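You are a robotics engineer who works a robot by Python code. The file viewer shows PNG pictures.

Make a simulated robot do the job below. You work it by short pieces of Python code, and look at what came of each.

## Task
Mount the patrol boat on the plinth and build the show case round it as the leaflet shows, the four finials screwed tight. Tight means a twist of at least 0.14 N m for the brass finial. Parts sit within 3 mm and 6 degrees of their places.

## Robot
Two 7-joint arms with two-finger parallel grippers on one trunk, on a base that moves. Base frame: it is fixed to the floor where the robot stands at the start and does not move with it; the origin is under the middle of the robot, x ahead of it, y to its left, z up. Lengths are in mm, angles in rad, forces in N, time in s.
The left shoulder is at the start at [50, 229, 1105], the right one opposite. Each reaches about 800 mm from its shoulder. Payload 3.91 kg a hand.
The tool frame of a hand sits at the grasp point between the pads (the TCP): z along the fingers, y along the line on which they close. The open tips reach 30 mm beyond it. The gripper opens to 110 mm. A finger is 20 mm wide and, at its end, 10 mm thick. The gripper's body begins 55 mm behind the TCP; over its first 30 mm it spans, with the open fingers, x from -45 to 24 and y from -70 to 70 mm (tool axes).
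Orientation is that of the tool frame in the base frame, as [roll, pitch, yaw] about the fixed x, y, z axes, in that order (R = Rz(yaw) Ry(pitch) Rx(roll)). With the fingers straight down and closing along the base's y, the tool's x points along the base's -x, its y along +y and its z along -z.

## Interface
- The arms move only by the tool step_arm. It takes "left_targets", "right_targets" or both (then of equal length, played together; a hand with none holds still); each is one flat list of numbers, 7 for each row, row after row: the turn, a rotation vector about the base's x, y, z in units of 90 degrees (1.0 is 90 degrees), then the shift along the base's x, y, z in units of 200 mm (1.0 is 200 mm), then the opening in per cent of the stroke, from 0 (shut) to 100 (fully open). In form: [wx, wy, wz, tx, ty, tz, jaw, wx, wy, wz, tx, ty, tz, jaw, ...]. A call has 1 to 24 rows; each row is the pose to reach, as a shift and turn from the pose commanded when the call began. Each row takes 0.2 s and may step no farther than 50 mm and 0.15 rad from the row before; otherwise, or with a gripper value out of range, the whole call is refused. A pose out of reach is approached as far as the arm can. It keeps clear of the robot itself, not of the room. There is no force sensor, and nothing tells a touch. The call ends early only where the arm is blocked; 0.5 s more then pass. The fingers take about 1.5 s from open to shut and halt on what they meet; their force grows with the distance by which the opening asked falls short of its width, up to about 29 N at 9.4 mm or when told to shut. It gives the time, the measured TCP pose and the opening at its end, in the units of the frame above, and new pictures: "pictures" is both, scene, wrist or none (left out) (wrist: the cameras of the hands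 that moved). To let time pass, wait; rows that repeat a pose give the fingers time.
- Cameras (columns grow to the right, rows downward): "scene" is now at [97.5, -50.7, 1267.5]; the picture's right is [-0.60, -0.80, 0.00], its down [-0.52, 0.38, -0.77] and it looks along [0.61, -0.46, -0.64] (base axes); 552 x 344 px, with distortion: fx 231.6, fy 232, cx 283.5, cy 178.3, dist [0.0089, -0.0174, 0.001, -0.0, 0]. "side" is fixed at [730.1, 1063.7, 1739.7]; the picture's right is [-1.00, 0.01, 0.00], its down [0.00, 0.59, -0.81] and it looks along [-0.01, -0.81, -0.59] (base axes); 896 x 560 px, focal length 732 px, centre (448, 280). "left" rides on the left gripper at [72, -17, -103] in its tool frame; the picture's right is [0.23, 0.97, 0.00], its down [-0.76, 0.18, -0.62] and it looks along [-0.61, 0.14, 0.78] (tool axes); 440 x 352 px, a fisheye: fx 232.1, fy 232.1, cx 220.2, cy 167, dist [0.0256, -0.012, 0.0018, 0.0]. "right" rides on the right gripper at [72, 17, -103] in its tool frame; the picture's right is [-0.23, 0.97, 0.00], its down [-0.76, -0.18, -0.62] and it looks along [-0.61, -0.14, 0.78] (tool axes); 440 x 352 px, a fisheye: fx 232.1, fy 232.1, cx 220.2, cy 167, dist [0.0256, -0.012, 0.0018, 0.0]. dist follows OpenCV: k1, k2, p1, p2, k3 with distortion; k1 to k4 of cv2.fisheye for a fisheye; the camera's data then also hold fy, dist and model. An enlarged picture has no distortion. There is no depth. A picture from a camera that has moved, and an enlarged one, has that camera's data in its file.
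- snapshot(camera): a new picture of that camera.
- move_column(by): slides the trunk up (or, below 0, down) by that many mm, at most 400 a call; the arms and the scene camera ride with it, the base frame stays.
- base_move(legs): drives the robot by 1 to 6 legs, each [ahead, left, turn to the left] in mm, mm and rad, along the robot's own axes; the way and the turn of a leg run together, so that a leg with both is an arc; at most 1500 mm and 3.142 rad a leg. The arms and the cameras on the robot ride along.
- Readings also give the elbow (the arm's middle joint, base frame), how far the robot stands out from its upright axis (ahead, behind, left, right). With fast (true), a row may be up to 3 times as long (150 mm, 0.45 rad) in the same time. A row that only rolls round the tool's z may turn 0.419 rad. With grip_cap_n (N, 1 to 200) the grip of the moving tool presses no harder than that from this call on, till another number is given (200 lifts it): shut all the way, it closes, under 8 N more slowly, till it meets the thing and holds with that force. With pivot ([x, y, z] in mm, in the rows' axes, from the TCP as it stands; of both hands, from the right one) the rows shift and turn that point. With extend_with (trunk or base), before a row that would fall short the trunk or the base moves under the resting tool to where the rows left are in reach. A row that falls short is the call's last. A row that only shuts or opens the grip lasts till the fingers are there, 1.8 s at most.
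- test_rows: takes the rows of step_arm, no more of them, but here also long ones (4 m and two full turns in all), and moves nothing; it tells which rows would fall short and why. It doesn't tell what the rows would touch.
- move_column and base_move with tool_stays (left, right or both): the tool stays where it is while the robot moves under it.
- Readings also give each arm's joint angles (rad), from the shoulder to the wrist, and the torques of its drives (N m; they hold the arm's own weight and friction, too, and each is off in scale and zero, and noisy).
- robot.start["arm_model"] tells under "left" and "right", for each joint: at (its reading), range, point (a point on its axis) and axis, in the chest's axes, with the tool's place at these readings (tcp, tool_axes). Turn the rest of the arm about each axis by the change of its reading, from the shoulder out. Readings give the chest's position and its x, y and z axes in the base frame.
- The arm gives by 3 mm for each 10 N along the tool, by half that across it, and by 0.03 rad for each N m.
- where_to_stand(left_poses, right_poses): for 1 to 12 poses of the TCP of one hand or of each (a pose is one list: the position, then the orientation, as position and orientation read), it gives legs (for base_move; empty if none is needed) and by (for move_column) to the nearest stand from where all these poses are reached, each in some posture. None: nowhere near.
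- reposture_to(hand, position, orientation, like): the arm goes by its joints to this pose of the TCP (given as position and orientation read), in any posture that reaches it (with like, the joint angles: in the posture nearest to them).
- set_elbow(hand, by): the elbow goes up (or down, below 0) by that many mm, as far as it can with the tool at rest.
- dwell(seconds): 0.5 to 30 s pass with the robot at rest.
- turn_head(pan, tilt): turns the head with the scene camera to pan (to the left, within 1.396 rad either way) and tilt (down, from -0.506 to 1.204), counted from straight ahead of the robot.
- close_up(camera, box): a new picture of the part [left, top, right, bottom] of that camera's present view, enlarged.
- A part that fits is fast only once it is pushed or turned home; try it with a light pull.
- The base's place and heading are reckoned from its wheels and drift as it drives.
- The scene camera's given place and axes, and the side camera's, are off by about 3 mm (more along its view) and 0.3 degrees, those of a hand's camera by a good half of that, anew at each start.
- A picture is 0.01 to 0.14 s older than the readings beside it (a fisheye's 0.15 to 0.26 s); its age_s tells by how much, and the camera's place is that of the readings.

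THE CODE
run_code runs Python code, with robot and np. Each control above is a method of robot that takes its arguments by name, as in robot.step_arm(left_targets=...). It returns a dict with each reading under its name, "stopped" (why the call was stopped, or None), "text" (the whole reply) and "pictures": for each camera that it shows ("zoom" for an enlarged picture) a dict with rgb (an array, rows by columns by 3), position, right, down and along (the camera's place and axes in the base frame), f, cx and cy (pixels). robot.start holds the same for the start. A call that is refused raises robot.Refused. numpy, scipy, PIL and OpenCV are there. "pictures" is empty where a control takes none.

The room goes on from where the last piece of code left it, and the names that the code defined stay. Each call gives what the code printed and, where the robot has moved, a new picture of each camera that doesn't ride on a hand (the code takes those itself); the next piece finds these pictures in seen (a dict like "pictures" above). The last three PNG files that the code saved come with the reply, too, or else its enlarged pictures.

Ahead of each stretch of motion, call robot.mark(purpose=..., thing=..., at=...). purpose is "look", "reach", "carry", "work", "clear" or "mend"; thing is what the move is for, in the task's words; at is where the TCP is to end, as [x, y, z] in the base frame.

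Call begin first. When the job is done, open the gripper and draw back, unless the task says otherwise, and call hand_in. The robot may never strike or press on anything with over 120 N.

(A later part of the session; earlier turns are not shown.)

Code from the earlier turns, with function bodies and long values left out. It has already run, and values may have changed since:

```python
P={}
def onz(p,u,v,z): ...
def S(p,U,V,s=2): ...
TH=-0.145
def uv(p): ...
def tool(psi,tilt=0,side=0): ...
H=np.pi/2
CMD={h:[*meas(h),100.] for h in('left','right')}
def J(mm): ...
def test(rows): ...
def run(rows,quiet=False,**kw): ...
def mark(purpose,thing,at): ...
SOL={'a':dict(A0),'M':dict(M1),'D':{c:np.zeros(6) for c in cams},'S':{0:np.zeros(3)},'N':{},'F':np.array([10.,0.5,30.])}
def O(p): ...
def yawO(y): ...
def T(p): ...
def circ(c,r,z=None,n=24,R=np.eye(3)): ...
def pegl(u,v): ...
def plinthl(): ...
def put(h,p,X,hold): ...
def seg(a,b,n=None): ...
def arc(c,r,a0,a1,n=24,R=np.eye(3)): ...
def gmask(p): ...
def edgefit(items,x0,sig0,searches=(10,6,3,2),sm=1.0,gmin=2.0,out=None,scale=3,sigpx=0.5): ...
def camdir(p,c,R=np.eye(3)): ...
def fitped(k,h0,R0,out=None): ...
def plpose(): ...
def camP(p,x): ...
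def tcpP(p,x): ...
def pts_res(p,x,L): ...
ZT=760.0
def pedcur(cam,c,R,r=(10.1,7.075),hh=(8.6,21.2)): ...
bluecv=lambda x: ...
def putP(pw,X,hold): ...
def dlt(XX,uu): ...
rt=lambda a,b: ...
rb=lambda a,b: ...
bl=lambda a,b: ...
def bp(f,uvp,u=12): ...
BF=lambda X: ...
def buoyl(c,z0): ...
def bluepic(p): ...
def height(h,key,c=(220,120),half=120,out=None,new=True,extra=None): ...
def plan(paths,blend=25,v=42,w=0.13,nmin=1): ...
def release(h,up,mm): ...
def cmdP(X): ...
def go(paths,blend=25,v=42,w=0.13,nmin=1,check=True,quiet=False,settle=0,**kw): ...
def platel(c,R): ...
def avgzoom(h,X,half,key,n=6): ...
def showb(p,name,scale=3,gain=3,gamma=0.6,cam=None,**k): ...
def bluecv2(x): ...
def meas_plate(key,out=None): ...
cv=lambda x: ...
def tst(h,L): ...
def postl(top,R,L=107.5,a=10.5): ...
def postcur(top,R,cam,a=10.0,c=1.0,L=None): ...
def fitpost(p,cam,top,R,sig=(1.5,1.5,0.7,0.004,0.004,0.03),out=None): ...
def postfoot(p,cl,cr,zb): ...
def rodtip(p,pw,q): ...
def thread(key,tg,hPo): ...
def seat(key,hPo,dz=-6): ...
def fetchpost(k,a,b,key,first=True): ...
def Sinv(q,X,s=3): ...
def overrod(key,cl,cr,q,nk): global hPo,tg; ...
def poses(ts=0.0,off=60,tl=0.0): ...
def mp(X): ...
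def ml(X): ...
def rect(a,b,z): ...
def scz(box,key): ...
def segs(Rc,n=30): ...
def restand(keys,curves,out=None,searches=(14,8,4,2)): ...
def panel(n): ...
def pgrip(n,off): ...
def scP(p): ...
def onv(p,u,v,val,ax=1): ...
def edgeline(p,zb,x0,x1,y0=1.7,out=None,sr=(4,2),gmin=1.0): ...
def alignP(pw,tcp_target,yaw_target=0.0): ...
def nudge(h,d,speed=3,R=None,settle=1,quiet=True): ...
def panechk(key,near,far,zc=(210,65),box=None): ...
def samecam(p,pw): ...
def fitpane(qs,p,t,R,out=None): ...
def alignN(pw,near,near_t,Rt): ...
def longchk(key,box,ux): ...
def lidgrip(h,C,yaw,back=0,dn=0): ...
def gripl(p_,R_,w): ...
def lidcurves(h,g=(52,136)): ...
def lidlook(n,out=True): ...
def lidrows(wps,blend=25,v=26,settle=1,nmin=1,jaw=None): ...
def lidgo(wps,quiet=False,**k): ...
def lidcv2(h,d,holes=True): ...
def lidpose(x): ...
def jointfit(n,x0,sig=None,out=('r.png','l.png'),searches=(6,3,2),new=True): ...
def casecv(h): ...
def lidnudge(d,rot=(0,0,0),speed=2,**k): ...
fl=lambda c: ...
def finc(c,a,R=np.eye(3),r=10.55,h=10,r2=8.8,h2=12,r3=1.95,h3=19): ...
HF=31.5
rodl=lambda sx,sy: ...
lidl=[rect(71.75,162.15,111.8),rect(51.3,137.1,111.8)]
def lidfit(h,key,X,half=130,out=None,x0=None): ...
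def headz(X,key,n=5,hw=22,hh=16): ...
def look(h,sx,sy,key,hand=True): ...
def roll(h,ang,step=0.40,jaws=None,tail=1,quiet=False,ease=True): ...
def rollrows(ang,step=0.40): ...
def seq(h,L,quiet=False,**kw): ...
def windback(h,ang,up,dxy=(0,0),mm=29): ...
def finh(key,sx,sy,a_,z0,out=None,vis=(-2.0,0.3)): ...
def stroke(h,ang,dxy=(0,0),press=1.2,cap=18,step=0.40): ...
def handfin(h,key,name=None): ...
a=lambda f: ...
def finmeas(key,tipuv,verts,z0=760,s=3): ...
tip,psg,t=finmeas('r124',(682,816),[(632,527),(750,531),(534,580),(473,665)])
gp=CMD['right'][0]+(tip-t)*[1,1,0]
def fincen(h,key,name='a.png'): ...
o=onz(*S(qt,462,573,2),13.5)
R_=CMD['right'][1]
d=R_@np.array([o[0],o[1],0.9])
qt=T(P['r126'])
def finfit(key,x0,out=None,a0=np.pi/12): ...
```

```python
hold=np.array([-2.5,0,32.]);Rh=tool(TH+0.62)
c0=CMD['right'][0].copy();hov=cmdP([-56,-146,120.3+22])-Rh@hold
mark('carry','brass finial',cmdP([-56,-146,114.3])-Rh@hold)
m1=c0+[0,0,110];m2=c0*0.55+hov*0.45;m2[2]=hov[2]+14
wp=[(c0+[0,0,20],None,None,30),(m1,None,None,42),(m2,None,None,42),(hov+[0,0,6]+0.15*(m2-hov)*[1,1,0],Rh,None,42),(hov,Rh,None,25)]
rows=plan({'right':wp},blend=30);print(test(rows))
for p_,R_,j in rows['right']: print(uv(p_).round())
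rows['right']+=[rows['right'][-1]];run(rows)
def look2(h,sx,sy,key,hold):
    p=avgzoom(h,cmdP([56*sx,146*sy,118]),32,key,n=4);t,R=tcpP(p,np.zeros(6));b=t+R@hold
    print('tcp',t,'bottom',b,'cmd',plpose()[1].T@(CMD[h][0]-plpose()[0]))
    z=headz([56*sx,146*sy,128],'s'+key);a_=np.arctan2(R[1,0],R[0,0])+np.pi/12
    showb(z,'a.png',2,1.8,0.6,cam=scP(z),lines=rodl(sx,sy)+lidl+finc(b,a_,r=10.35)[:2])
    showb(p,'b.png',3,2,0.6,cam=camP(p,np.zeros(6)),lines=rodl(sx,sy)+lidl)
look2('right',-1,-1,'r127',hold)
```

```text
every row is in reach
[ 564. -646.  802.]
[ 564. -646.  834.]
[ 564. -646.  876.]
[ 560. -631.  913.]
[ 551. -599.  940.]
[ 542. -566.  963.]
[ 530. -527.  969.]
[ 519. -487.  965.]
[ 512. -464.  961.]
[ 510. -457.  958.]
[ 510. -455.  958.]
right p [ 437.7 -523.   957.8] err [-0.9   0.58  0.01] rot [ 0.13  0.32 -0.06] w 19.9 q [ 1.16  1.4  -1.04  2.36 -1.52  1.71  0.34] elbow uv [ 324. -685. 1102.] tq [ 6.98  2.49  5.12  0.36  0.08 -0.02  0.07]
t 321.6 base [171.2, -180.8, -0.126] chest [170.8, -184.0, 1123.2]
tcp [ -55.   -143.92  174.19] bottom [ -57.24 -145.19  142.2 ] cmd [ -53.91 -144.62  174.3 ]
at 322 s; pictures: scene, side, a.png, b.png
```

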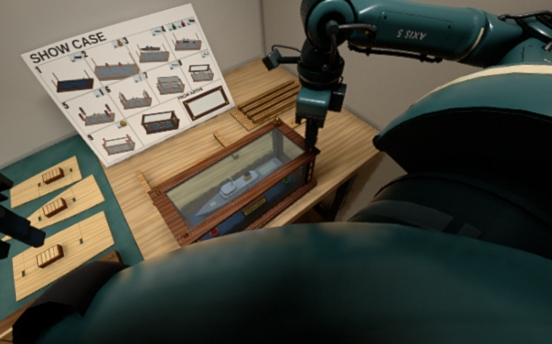

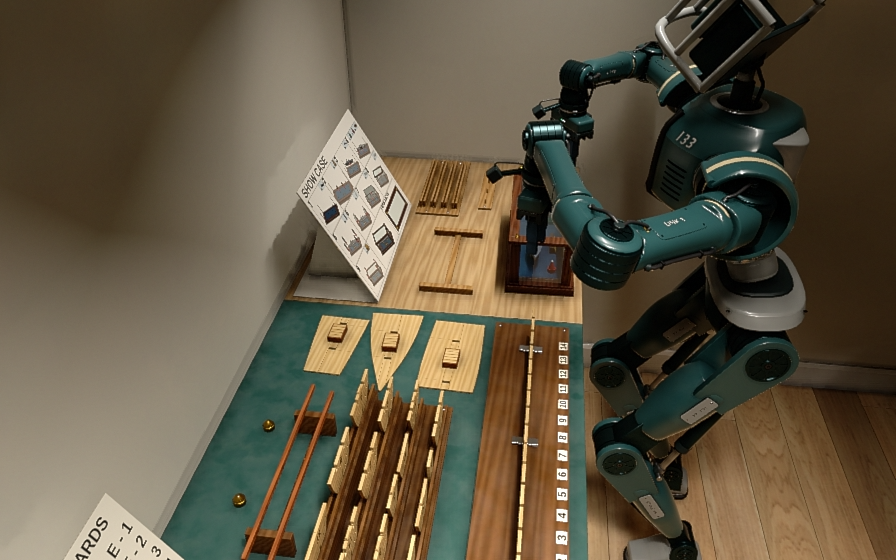

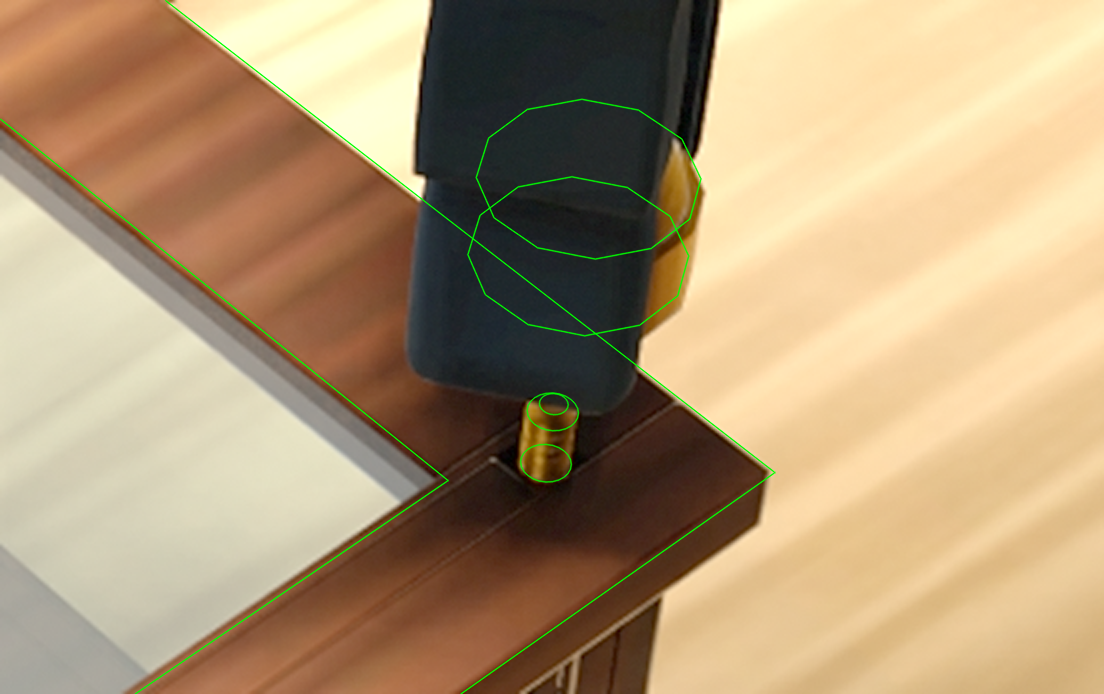

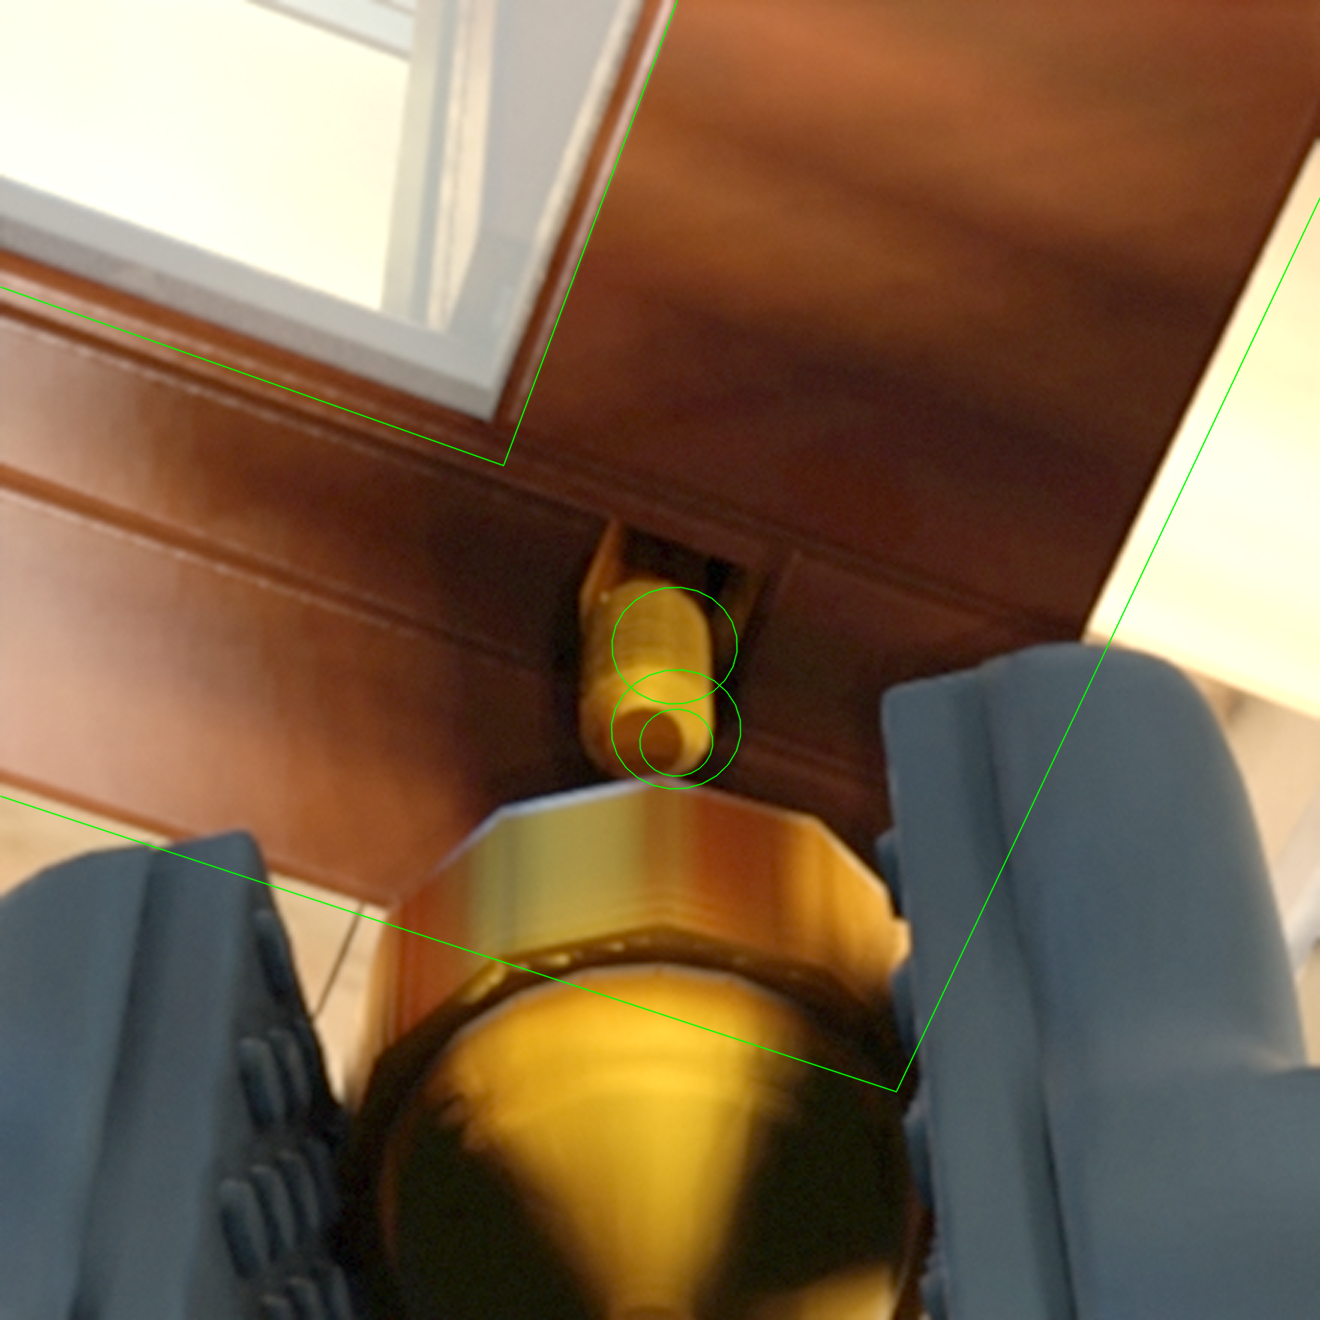

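```python
p=P['r127'];qt=T(p);t,R=tcpP(p,np.zeros(6))
for z in(52.5,53.5,54.5): print('rod in tool',onz(*S(qt,646,741,3),z))
print('fin bottom verts',[onz(*S(qt,U,V,3),32) for U,V in((662,780),(503,810),(815,820))])
print(R[:,0],R[:,1],R[:,2])
```

```text
rod in tool [-0.88  0.53 52.5 ]
rod in tool [-1.36  0.43 53.5 ]
rod in tool [-1.84  0.33 54.5 ]
fin bottom verts [array([ 7.43,  2.78, 32.  ]), array([ 7.56, -2.63, 32.  ]), array([ 4.85,  7.45, 32.  ])]
[ 0.83  0.55 -0.  ] [ 0.55 -0.83 -0.01] [-0.01  0.   -1.  ]
at 322 s; pictures: none, as the robot has not moved
```

```python
nudge('right',[1.2,0.3,-19.5],speed=12,quiet=False)
look2('right',-1,-1,'r128',hold)
```

```text
right p [ 438.4 -523.7  938.1] err [-1.43 -0.29 -0.19] rot [0.13 0.32 0.06] w 19.9 q [ 1.11  1.4  -1.07  2.36 -1.58  1.66  0.33] elbow uv [ 321. -683. 1100.] tq [ 6.52  3.17  5.05  0.9   0.02 -0.09  0.1 ]
t 322.6 base [171.2, -180.8, -0.126] chest [170.8, -184.0, 1123.2]
tcp [ -53.99 -145.16  154.43] bottom [ -56.26 -146.46  122.44] cmd [ -52.71 -144.32  154.8 ]
at 323 s; pictures: scene, side, a.png, b.png
```

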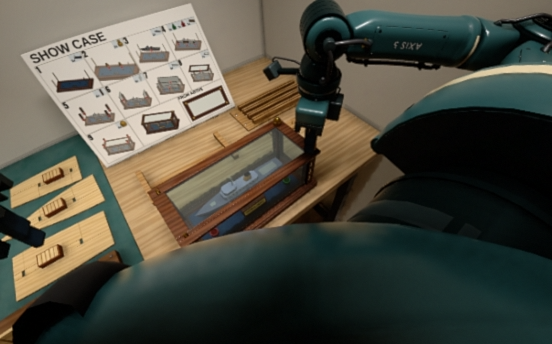

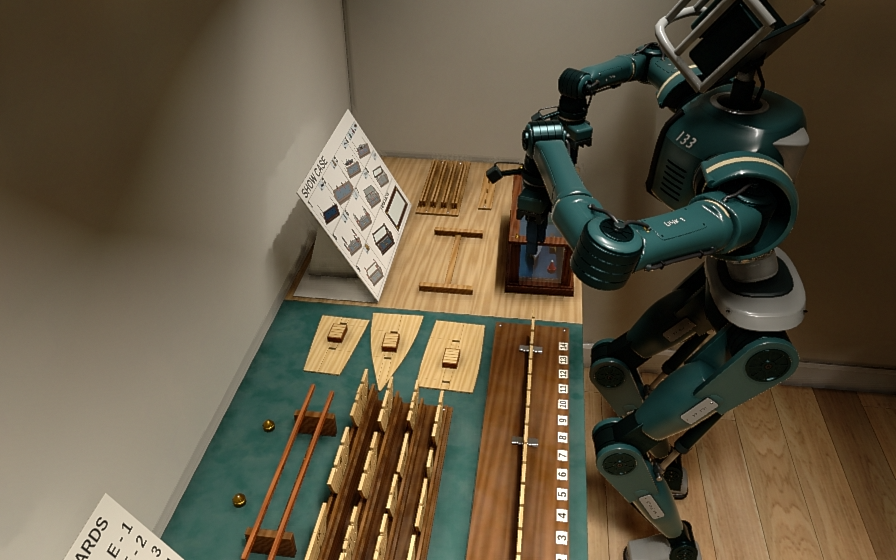

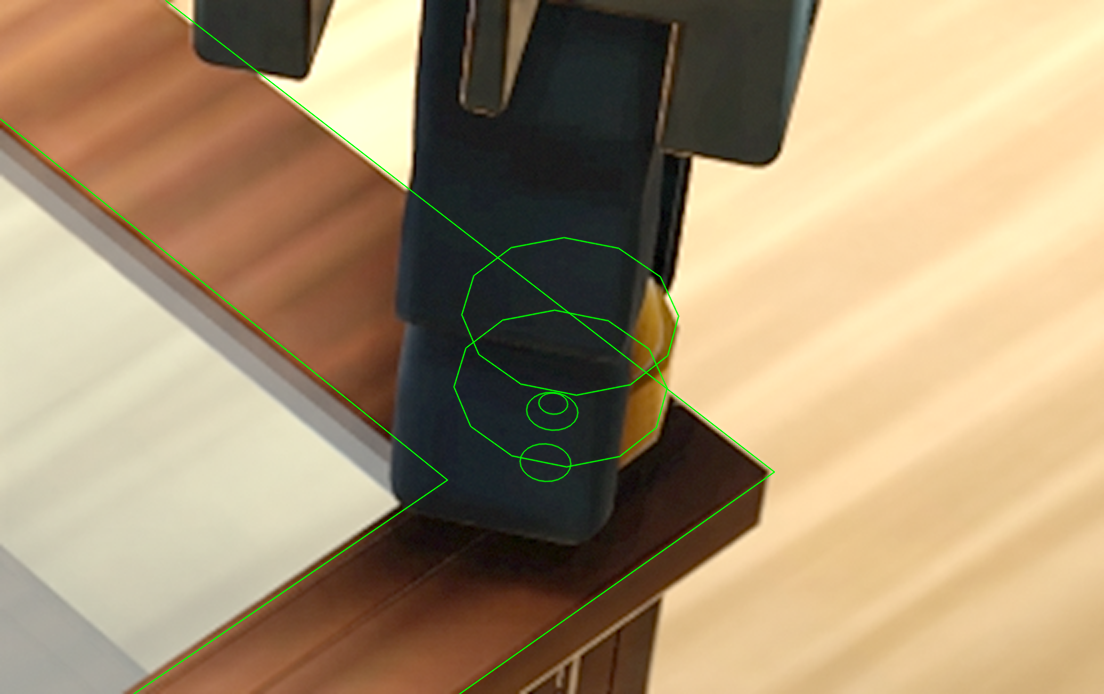

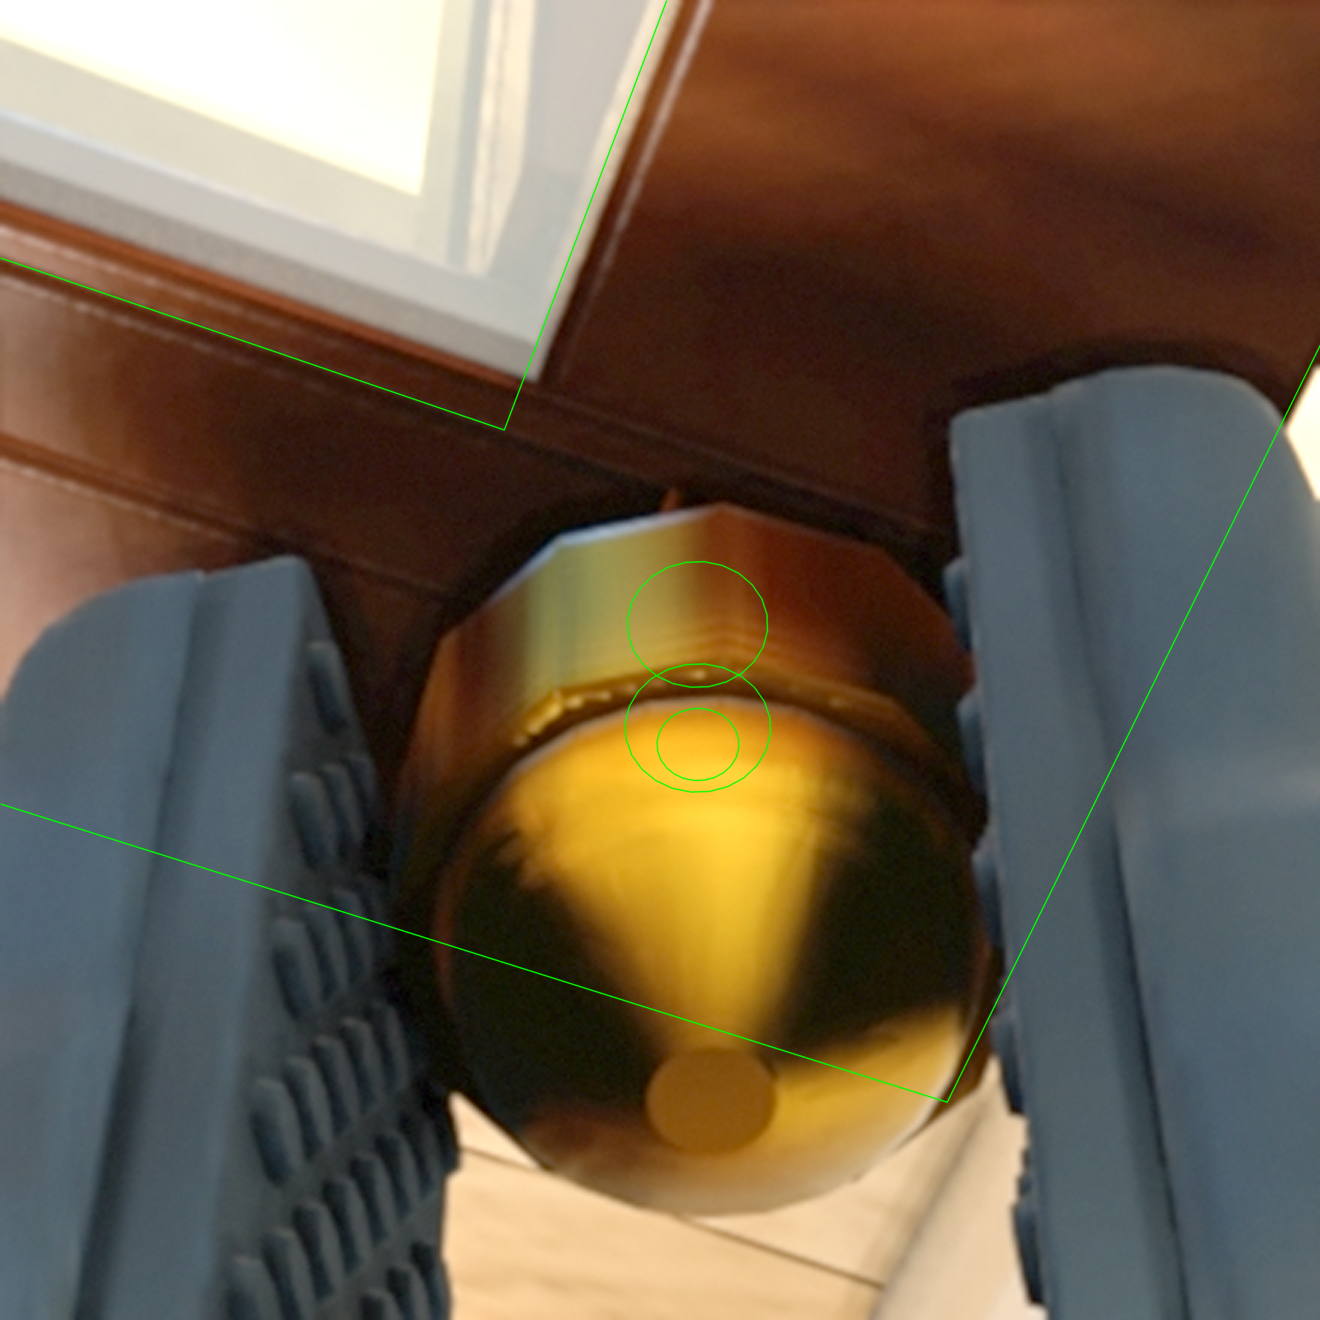

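```python
c1=onz(*S(T(P['r127']),492,422,3),53.4+10);c2=onz(*S(T(P['r128']),542,384,3),53.4+10-19.6)
rod=np.array([-1.3,0.45,0])+(c2-c1)*[1,1,0];off=rod-[-2.5,0.05,0];print(c1,c2,'rod-finial in tool',off)
assert np.hypot(*off[:2])<1.3
t,R=tcpP(P['r128'],np.zeros(6));d=R@off*[1,1,0]*0.7
nudge('right',[d[0],d[1],-8.8],speed=5,quiet=False)
look2('right',-1,-1,'r129',hold)
```

```text
[ 8.37 -3.42 63.4 ] [ 7.64 -3.5  43.8 ] rod-finial in tool [0.47 0.33 0.  ]
right p [ 439.  -524.   930.9] err [-1.22 -0.54  1.41] rot [0.03 0.27 0.06] w 19.9 q [ 1.1   1.4  -1.08  2.36 -1.6   1.65  0.33] elbow uv [ 318. -686. 1099.] tq [ 6.1   3.1   4.39  0.5   0.12 -0.19  0.08]
t 323.4 base [171.2, -180.8, -0.126] chest [170.6, -183.9, 1123.3]
tcp [ -53.01 -144.54  147.26] bottom [ -55.25 -145.88  115.27] cmd [ -52.31 -144.33  146.  ]
at 323 s; pictures: scene, side, a.png, b.png
```

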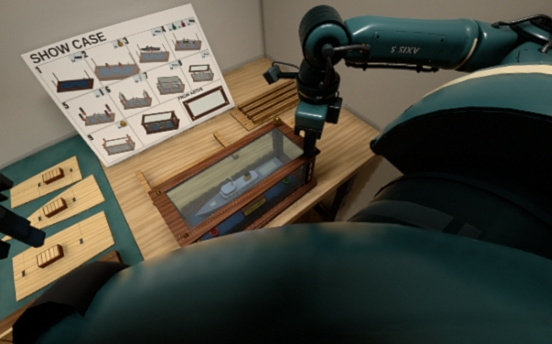

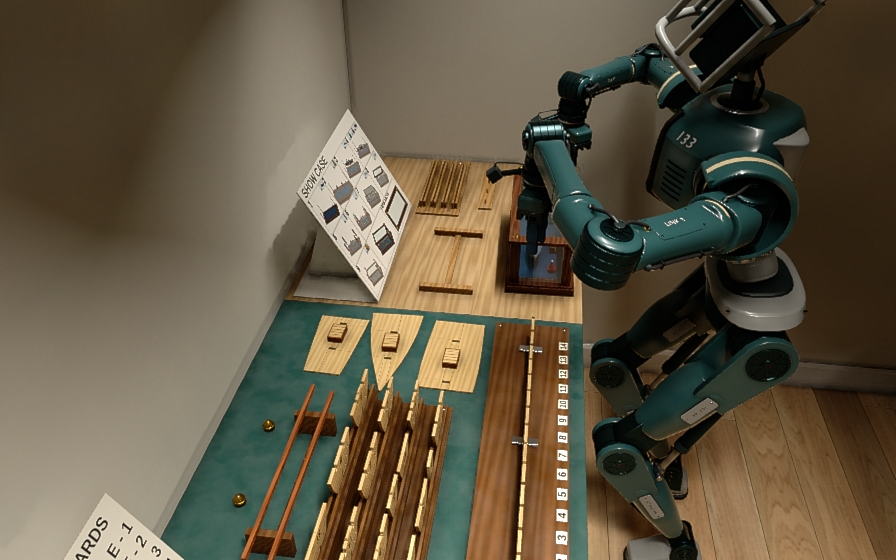

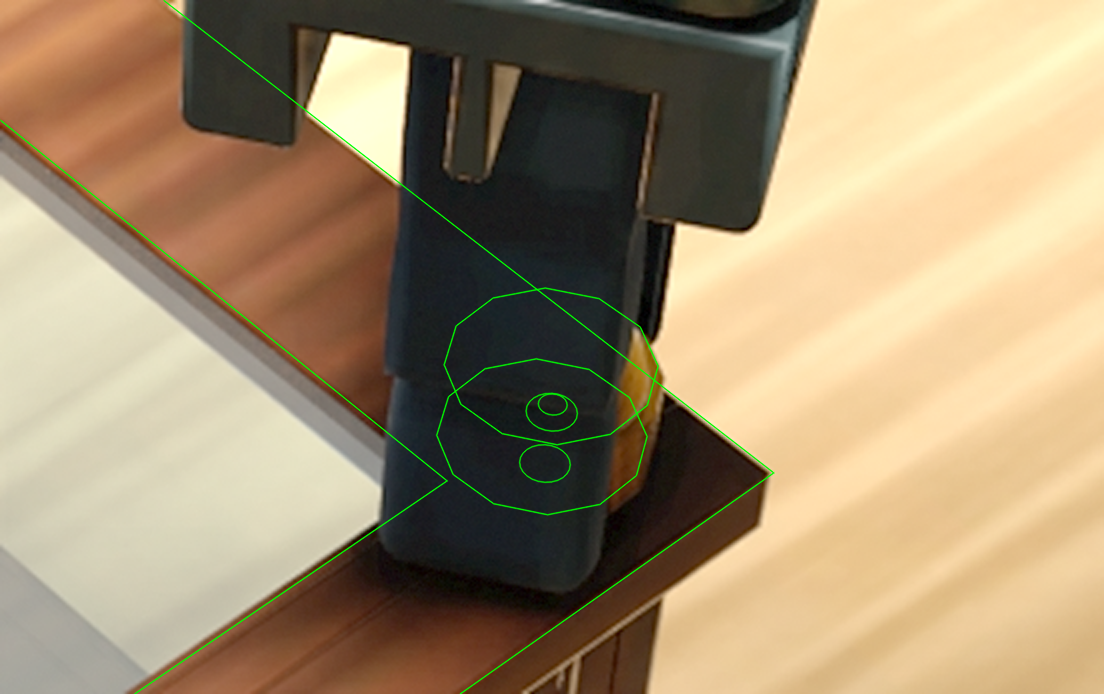

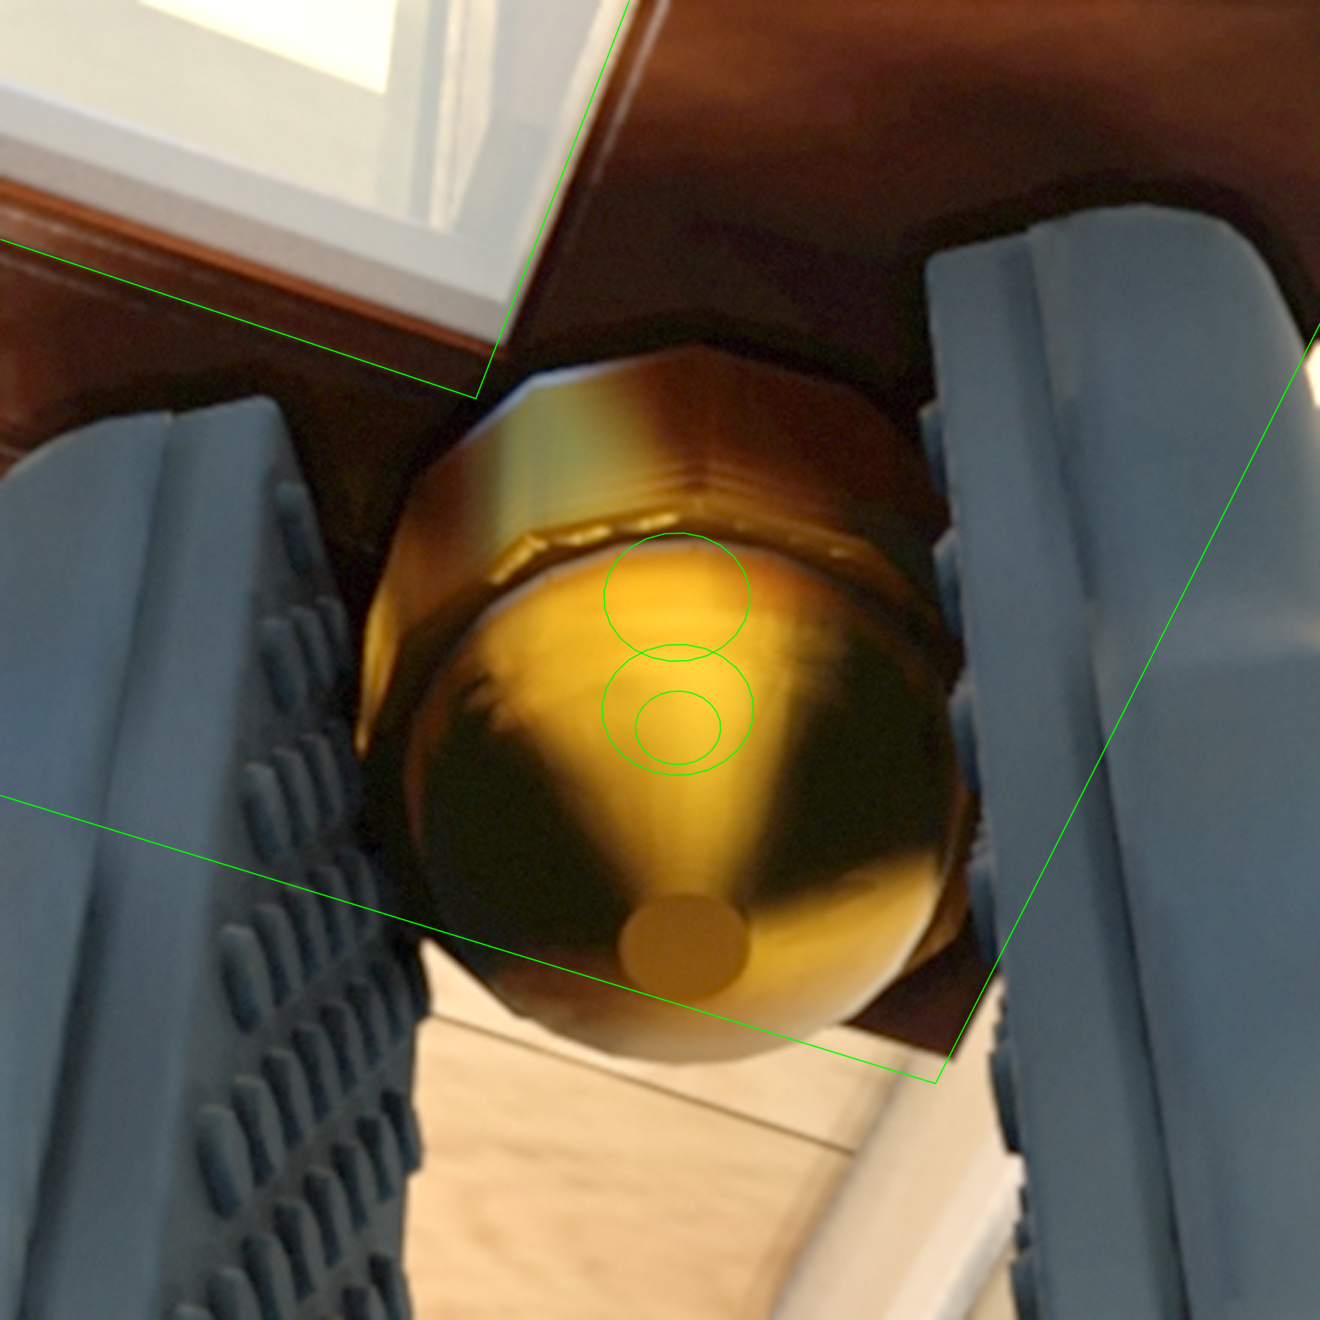

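```python
mark('work','brass finial',cmdP([-56,-146,114.3+HF]))
R0=CMD['right'][1];print(robot.test_rows(right_targets=[float(x) for t_ in rollrows(-np.pi) for x in list(R0[:,2]*t_/H)+[0,0,0,30]])['text'])
def windback(h,ang,up,dxy=(0,0),mm=29):
    d0=np.array([0,0,up]);d=plpose()[1]@np.array([dxy[0],dxy[1],up]);j0=CMD[h][2];jo=J(mm)
    L=([(0,d0,j0)] if up>0.7 else [])+[(0,d0 if up>0.7 else 0*d0,jo)]+([(0,d,jo)] if np.any(dxy) or 0<abs(up)<=0.7 else [])
    return seq(h,L+[(t_,d,jo) for t_ in rollrows(-ang)]+[(-ang,d,jo)])
windback('right',np.pi,0.3,(-2.2,-1.4),mm=30)
look('right',-1,-1,'r130',hand=False);handfin('right','r131','b.png');
```

```text
every row is in reach
right p [ 437.4 -524.6  929.7] err [-0.48  0.02 -0.09] rot [-0.34  0.08  0.15] w 29.5 q [ 1.05  1.4  -1.04  2.37 -1.62  1.64 -2.81] elbow uv [ 319. -689. 1100.] tq [ 6.66  3.73  5.03  1.05  0.12 -0.07  0.14]
t 326.5 base [171.2, -180.8, -0.126] chest [171.1, -185.2, 1125.7]
tcp [ -56.4  -146.02  146.44] bottom [ -56.44 -146.2   114.95] cmd [ -54.51 -145.73  146.3 ]
at 327 s; pictures: scene, side, a.png, b.png
```

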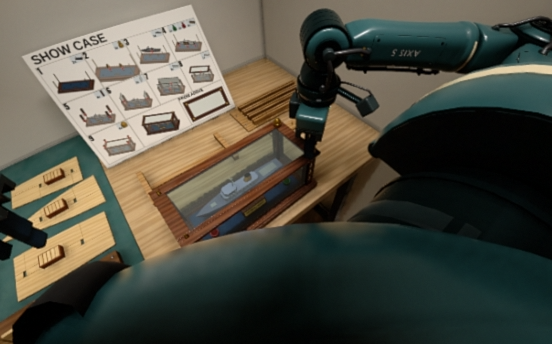

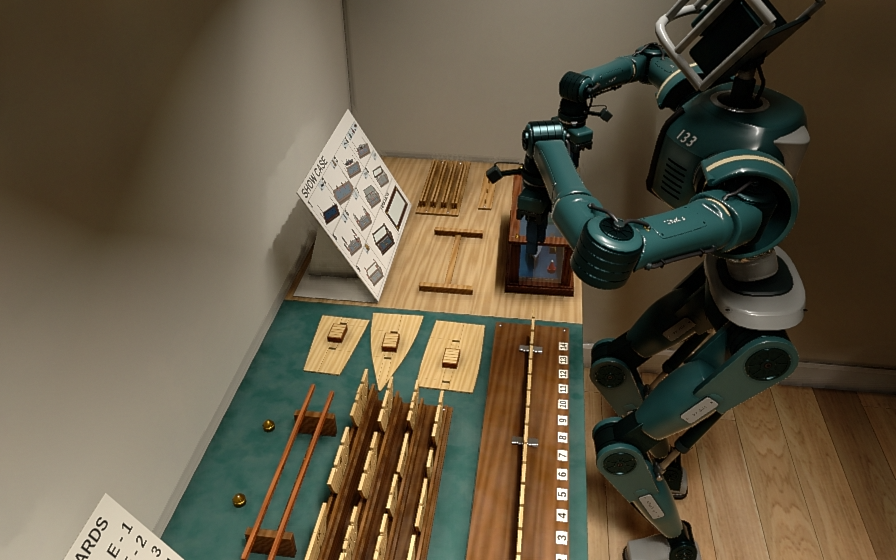

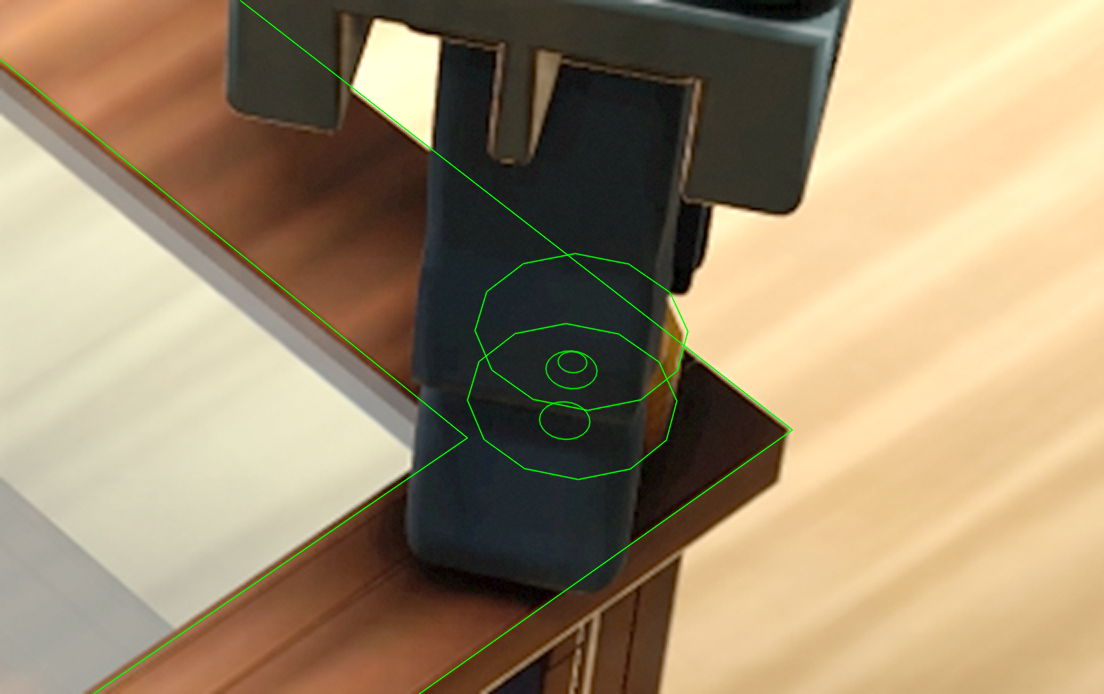

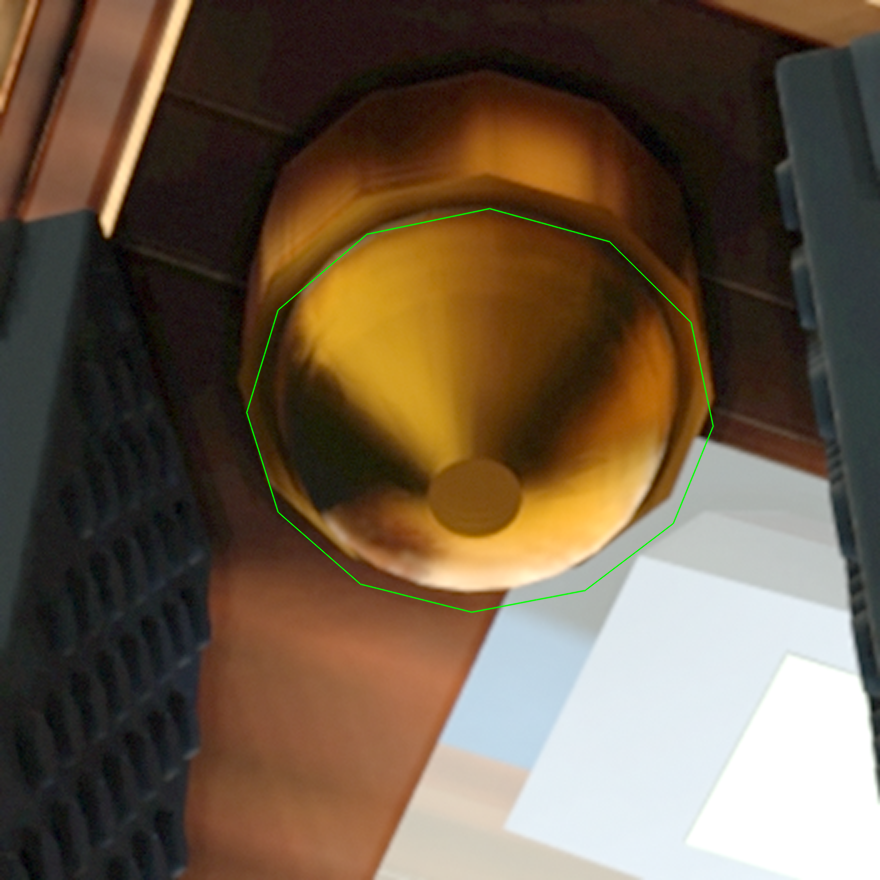

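```python
for k,zz,pts in(('sr129',116.6,[(383,535),(602,562)]),('sr130',116.4,[(407,535),(626,565)])):
    q=scP(P[k]);A=[onz(*S(q,U,V,2),zz+1.5) for U,V in pts];e=np.array([np.cos(0.585),np.sin(0.585),0])
    print(k,A,[round((a-[-56,-146,0])@e,2) for a in A],'mid',round((np.mean(A,0)-[-56,-146,0])@e,2))
print(yawO(SOL['a']['pyaw'])-TH)
showb(P['sr129'],'a.png',2,3,0.55,cam=scP(P['sr129']));showb(P['sr130'],'b.png',2,3,0.55,cam=scP(P['sr130']))
```

```text
sr129 [array([ -56.08, -123.26,  118.1 ]), array([ -72.37, -136.69,  118.1 ])] [np.float64(12.49), np.float64(-8.5)] mid 1.99
sr130 [array([ -60.19, -119.88,  117.9 ]), array([ -76.7 , -133.06,  117.9 ])] [np.float64(10.94), np.float64(-10.11)] mid 0.41
0.03612572544278557
at 327 s; pictures: a.png, b.png
```

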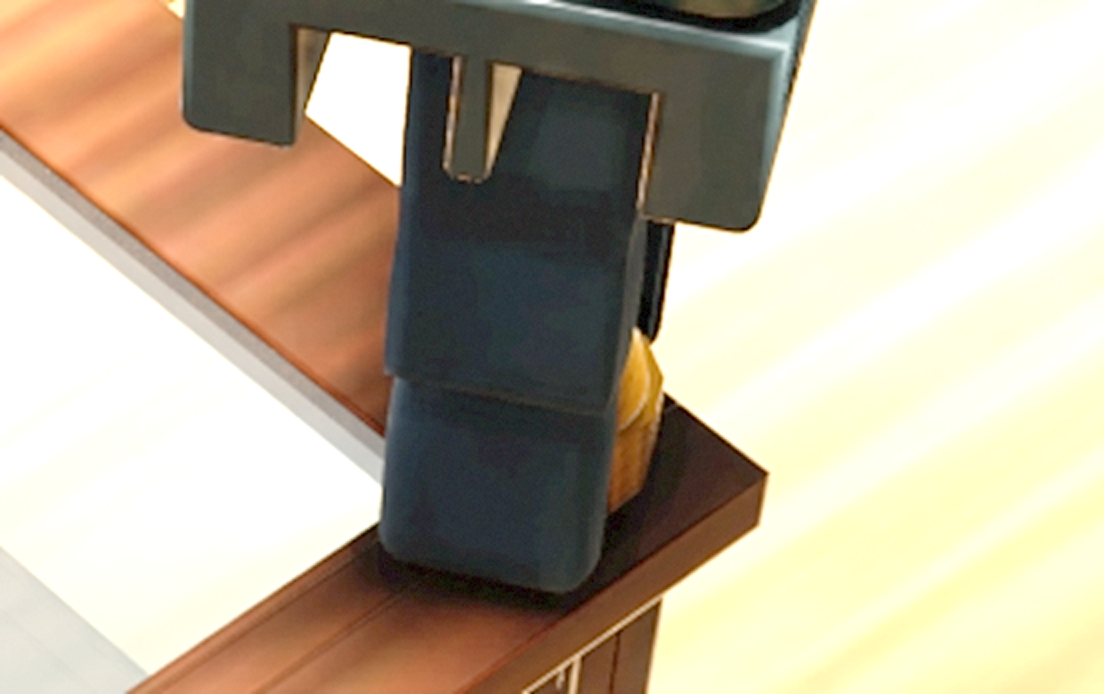

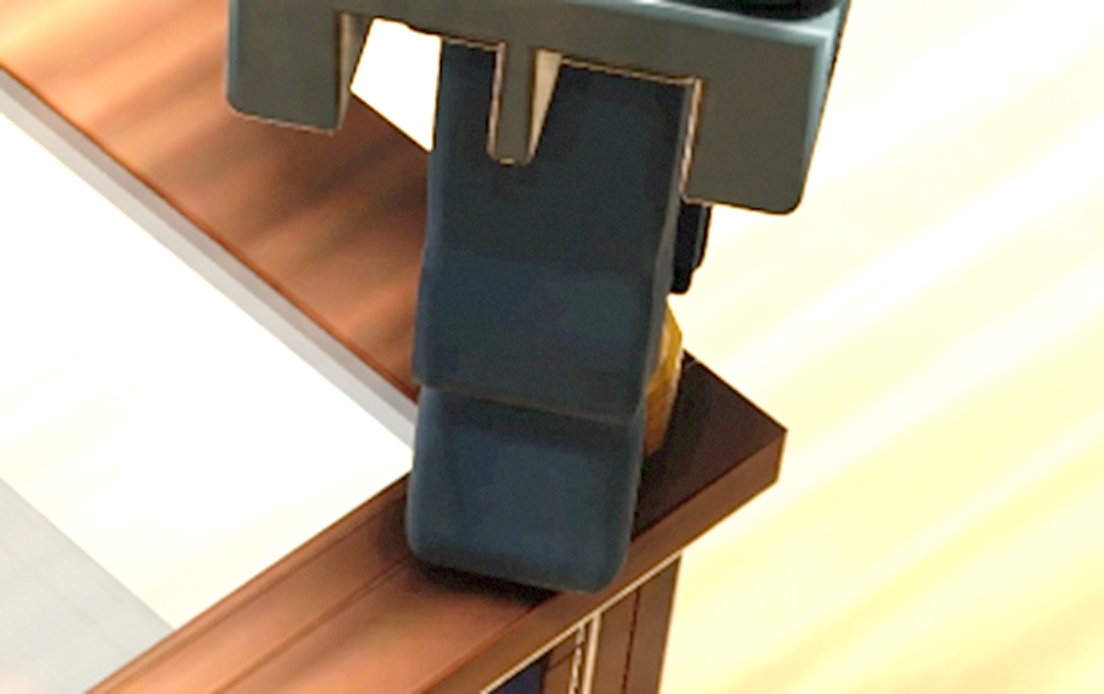

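```python
stroke('right',np.radians(330),(-0.8,-0.55),press=2.2,cap=20)
handfin('right','r132','c.png')
windback('right',np.radians(330),1.4)
look('right',-1,-1,'r133',hand=False);handfin('right','r134','b.png');
```

```text
right p [ 435.1 -524.8  928.8] err [-1.93  0.28  1.21] rot [-0.1  -0.05  0.4 ] w 19.5 q [ 0.89  1.39 -0.87  2.37 -1.63  1.67  2.94] elbow uv [ 318. -688. 1092.] tq [ 5.32  4.    4.37 -0.04 -0.39 -0.1   0.12]
t 331.1 base [171.2, -180.8, -0.126] chest [170.8, -184.8, 1125.7]
right p [ 436.5 -524.8  928.1] err [-0.53  0.28 -0.89] rot [ 0.05 -0.17  0.09] w 28.6 q [ 0.89  1.39 -0.88  2.37 -1.64  1.67 -2.81] elbow uv [ 318. -688. 1092.] tq [6.45 3.89 5.02 1.17 0.03 0.1  0.14]
t 335.2 base [171.2, -180.8, -0.126] chest [170.3, -184.3, 1125.1]
tcp [ -56.39 -146.19  145.14] bottom [ -56.28 -146.17  113.64] cmd [ -55.31 -146.28  145.5 ]
at 335 s; pictures: scene, side, c.png, a.png, b.png
```

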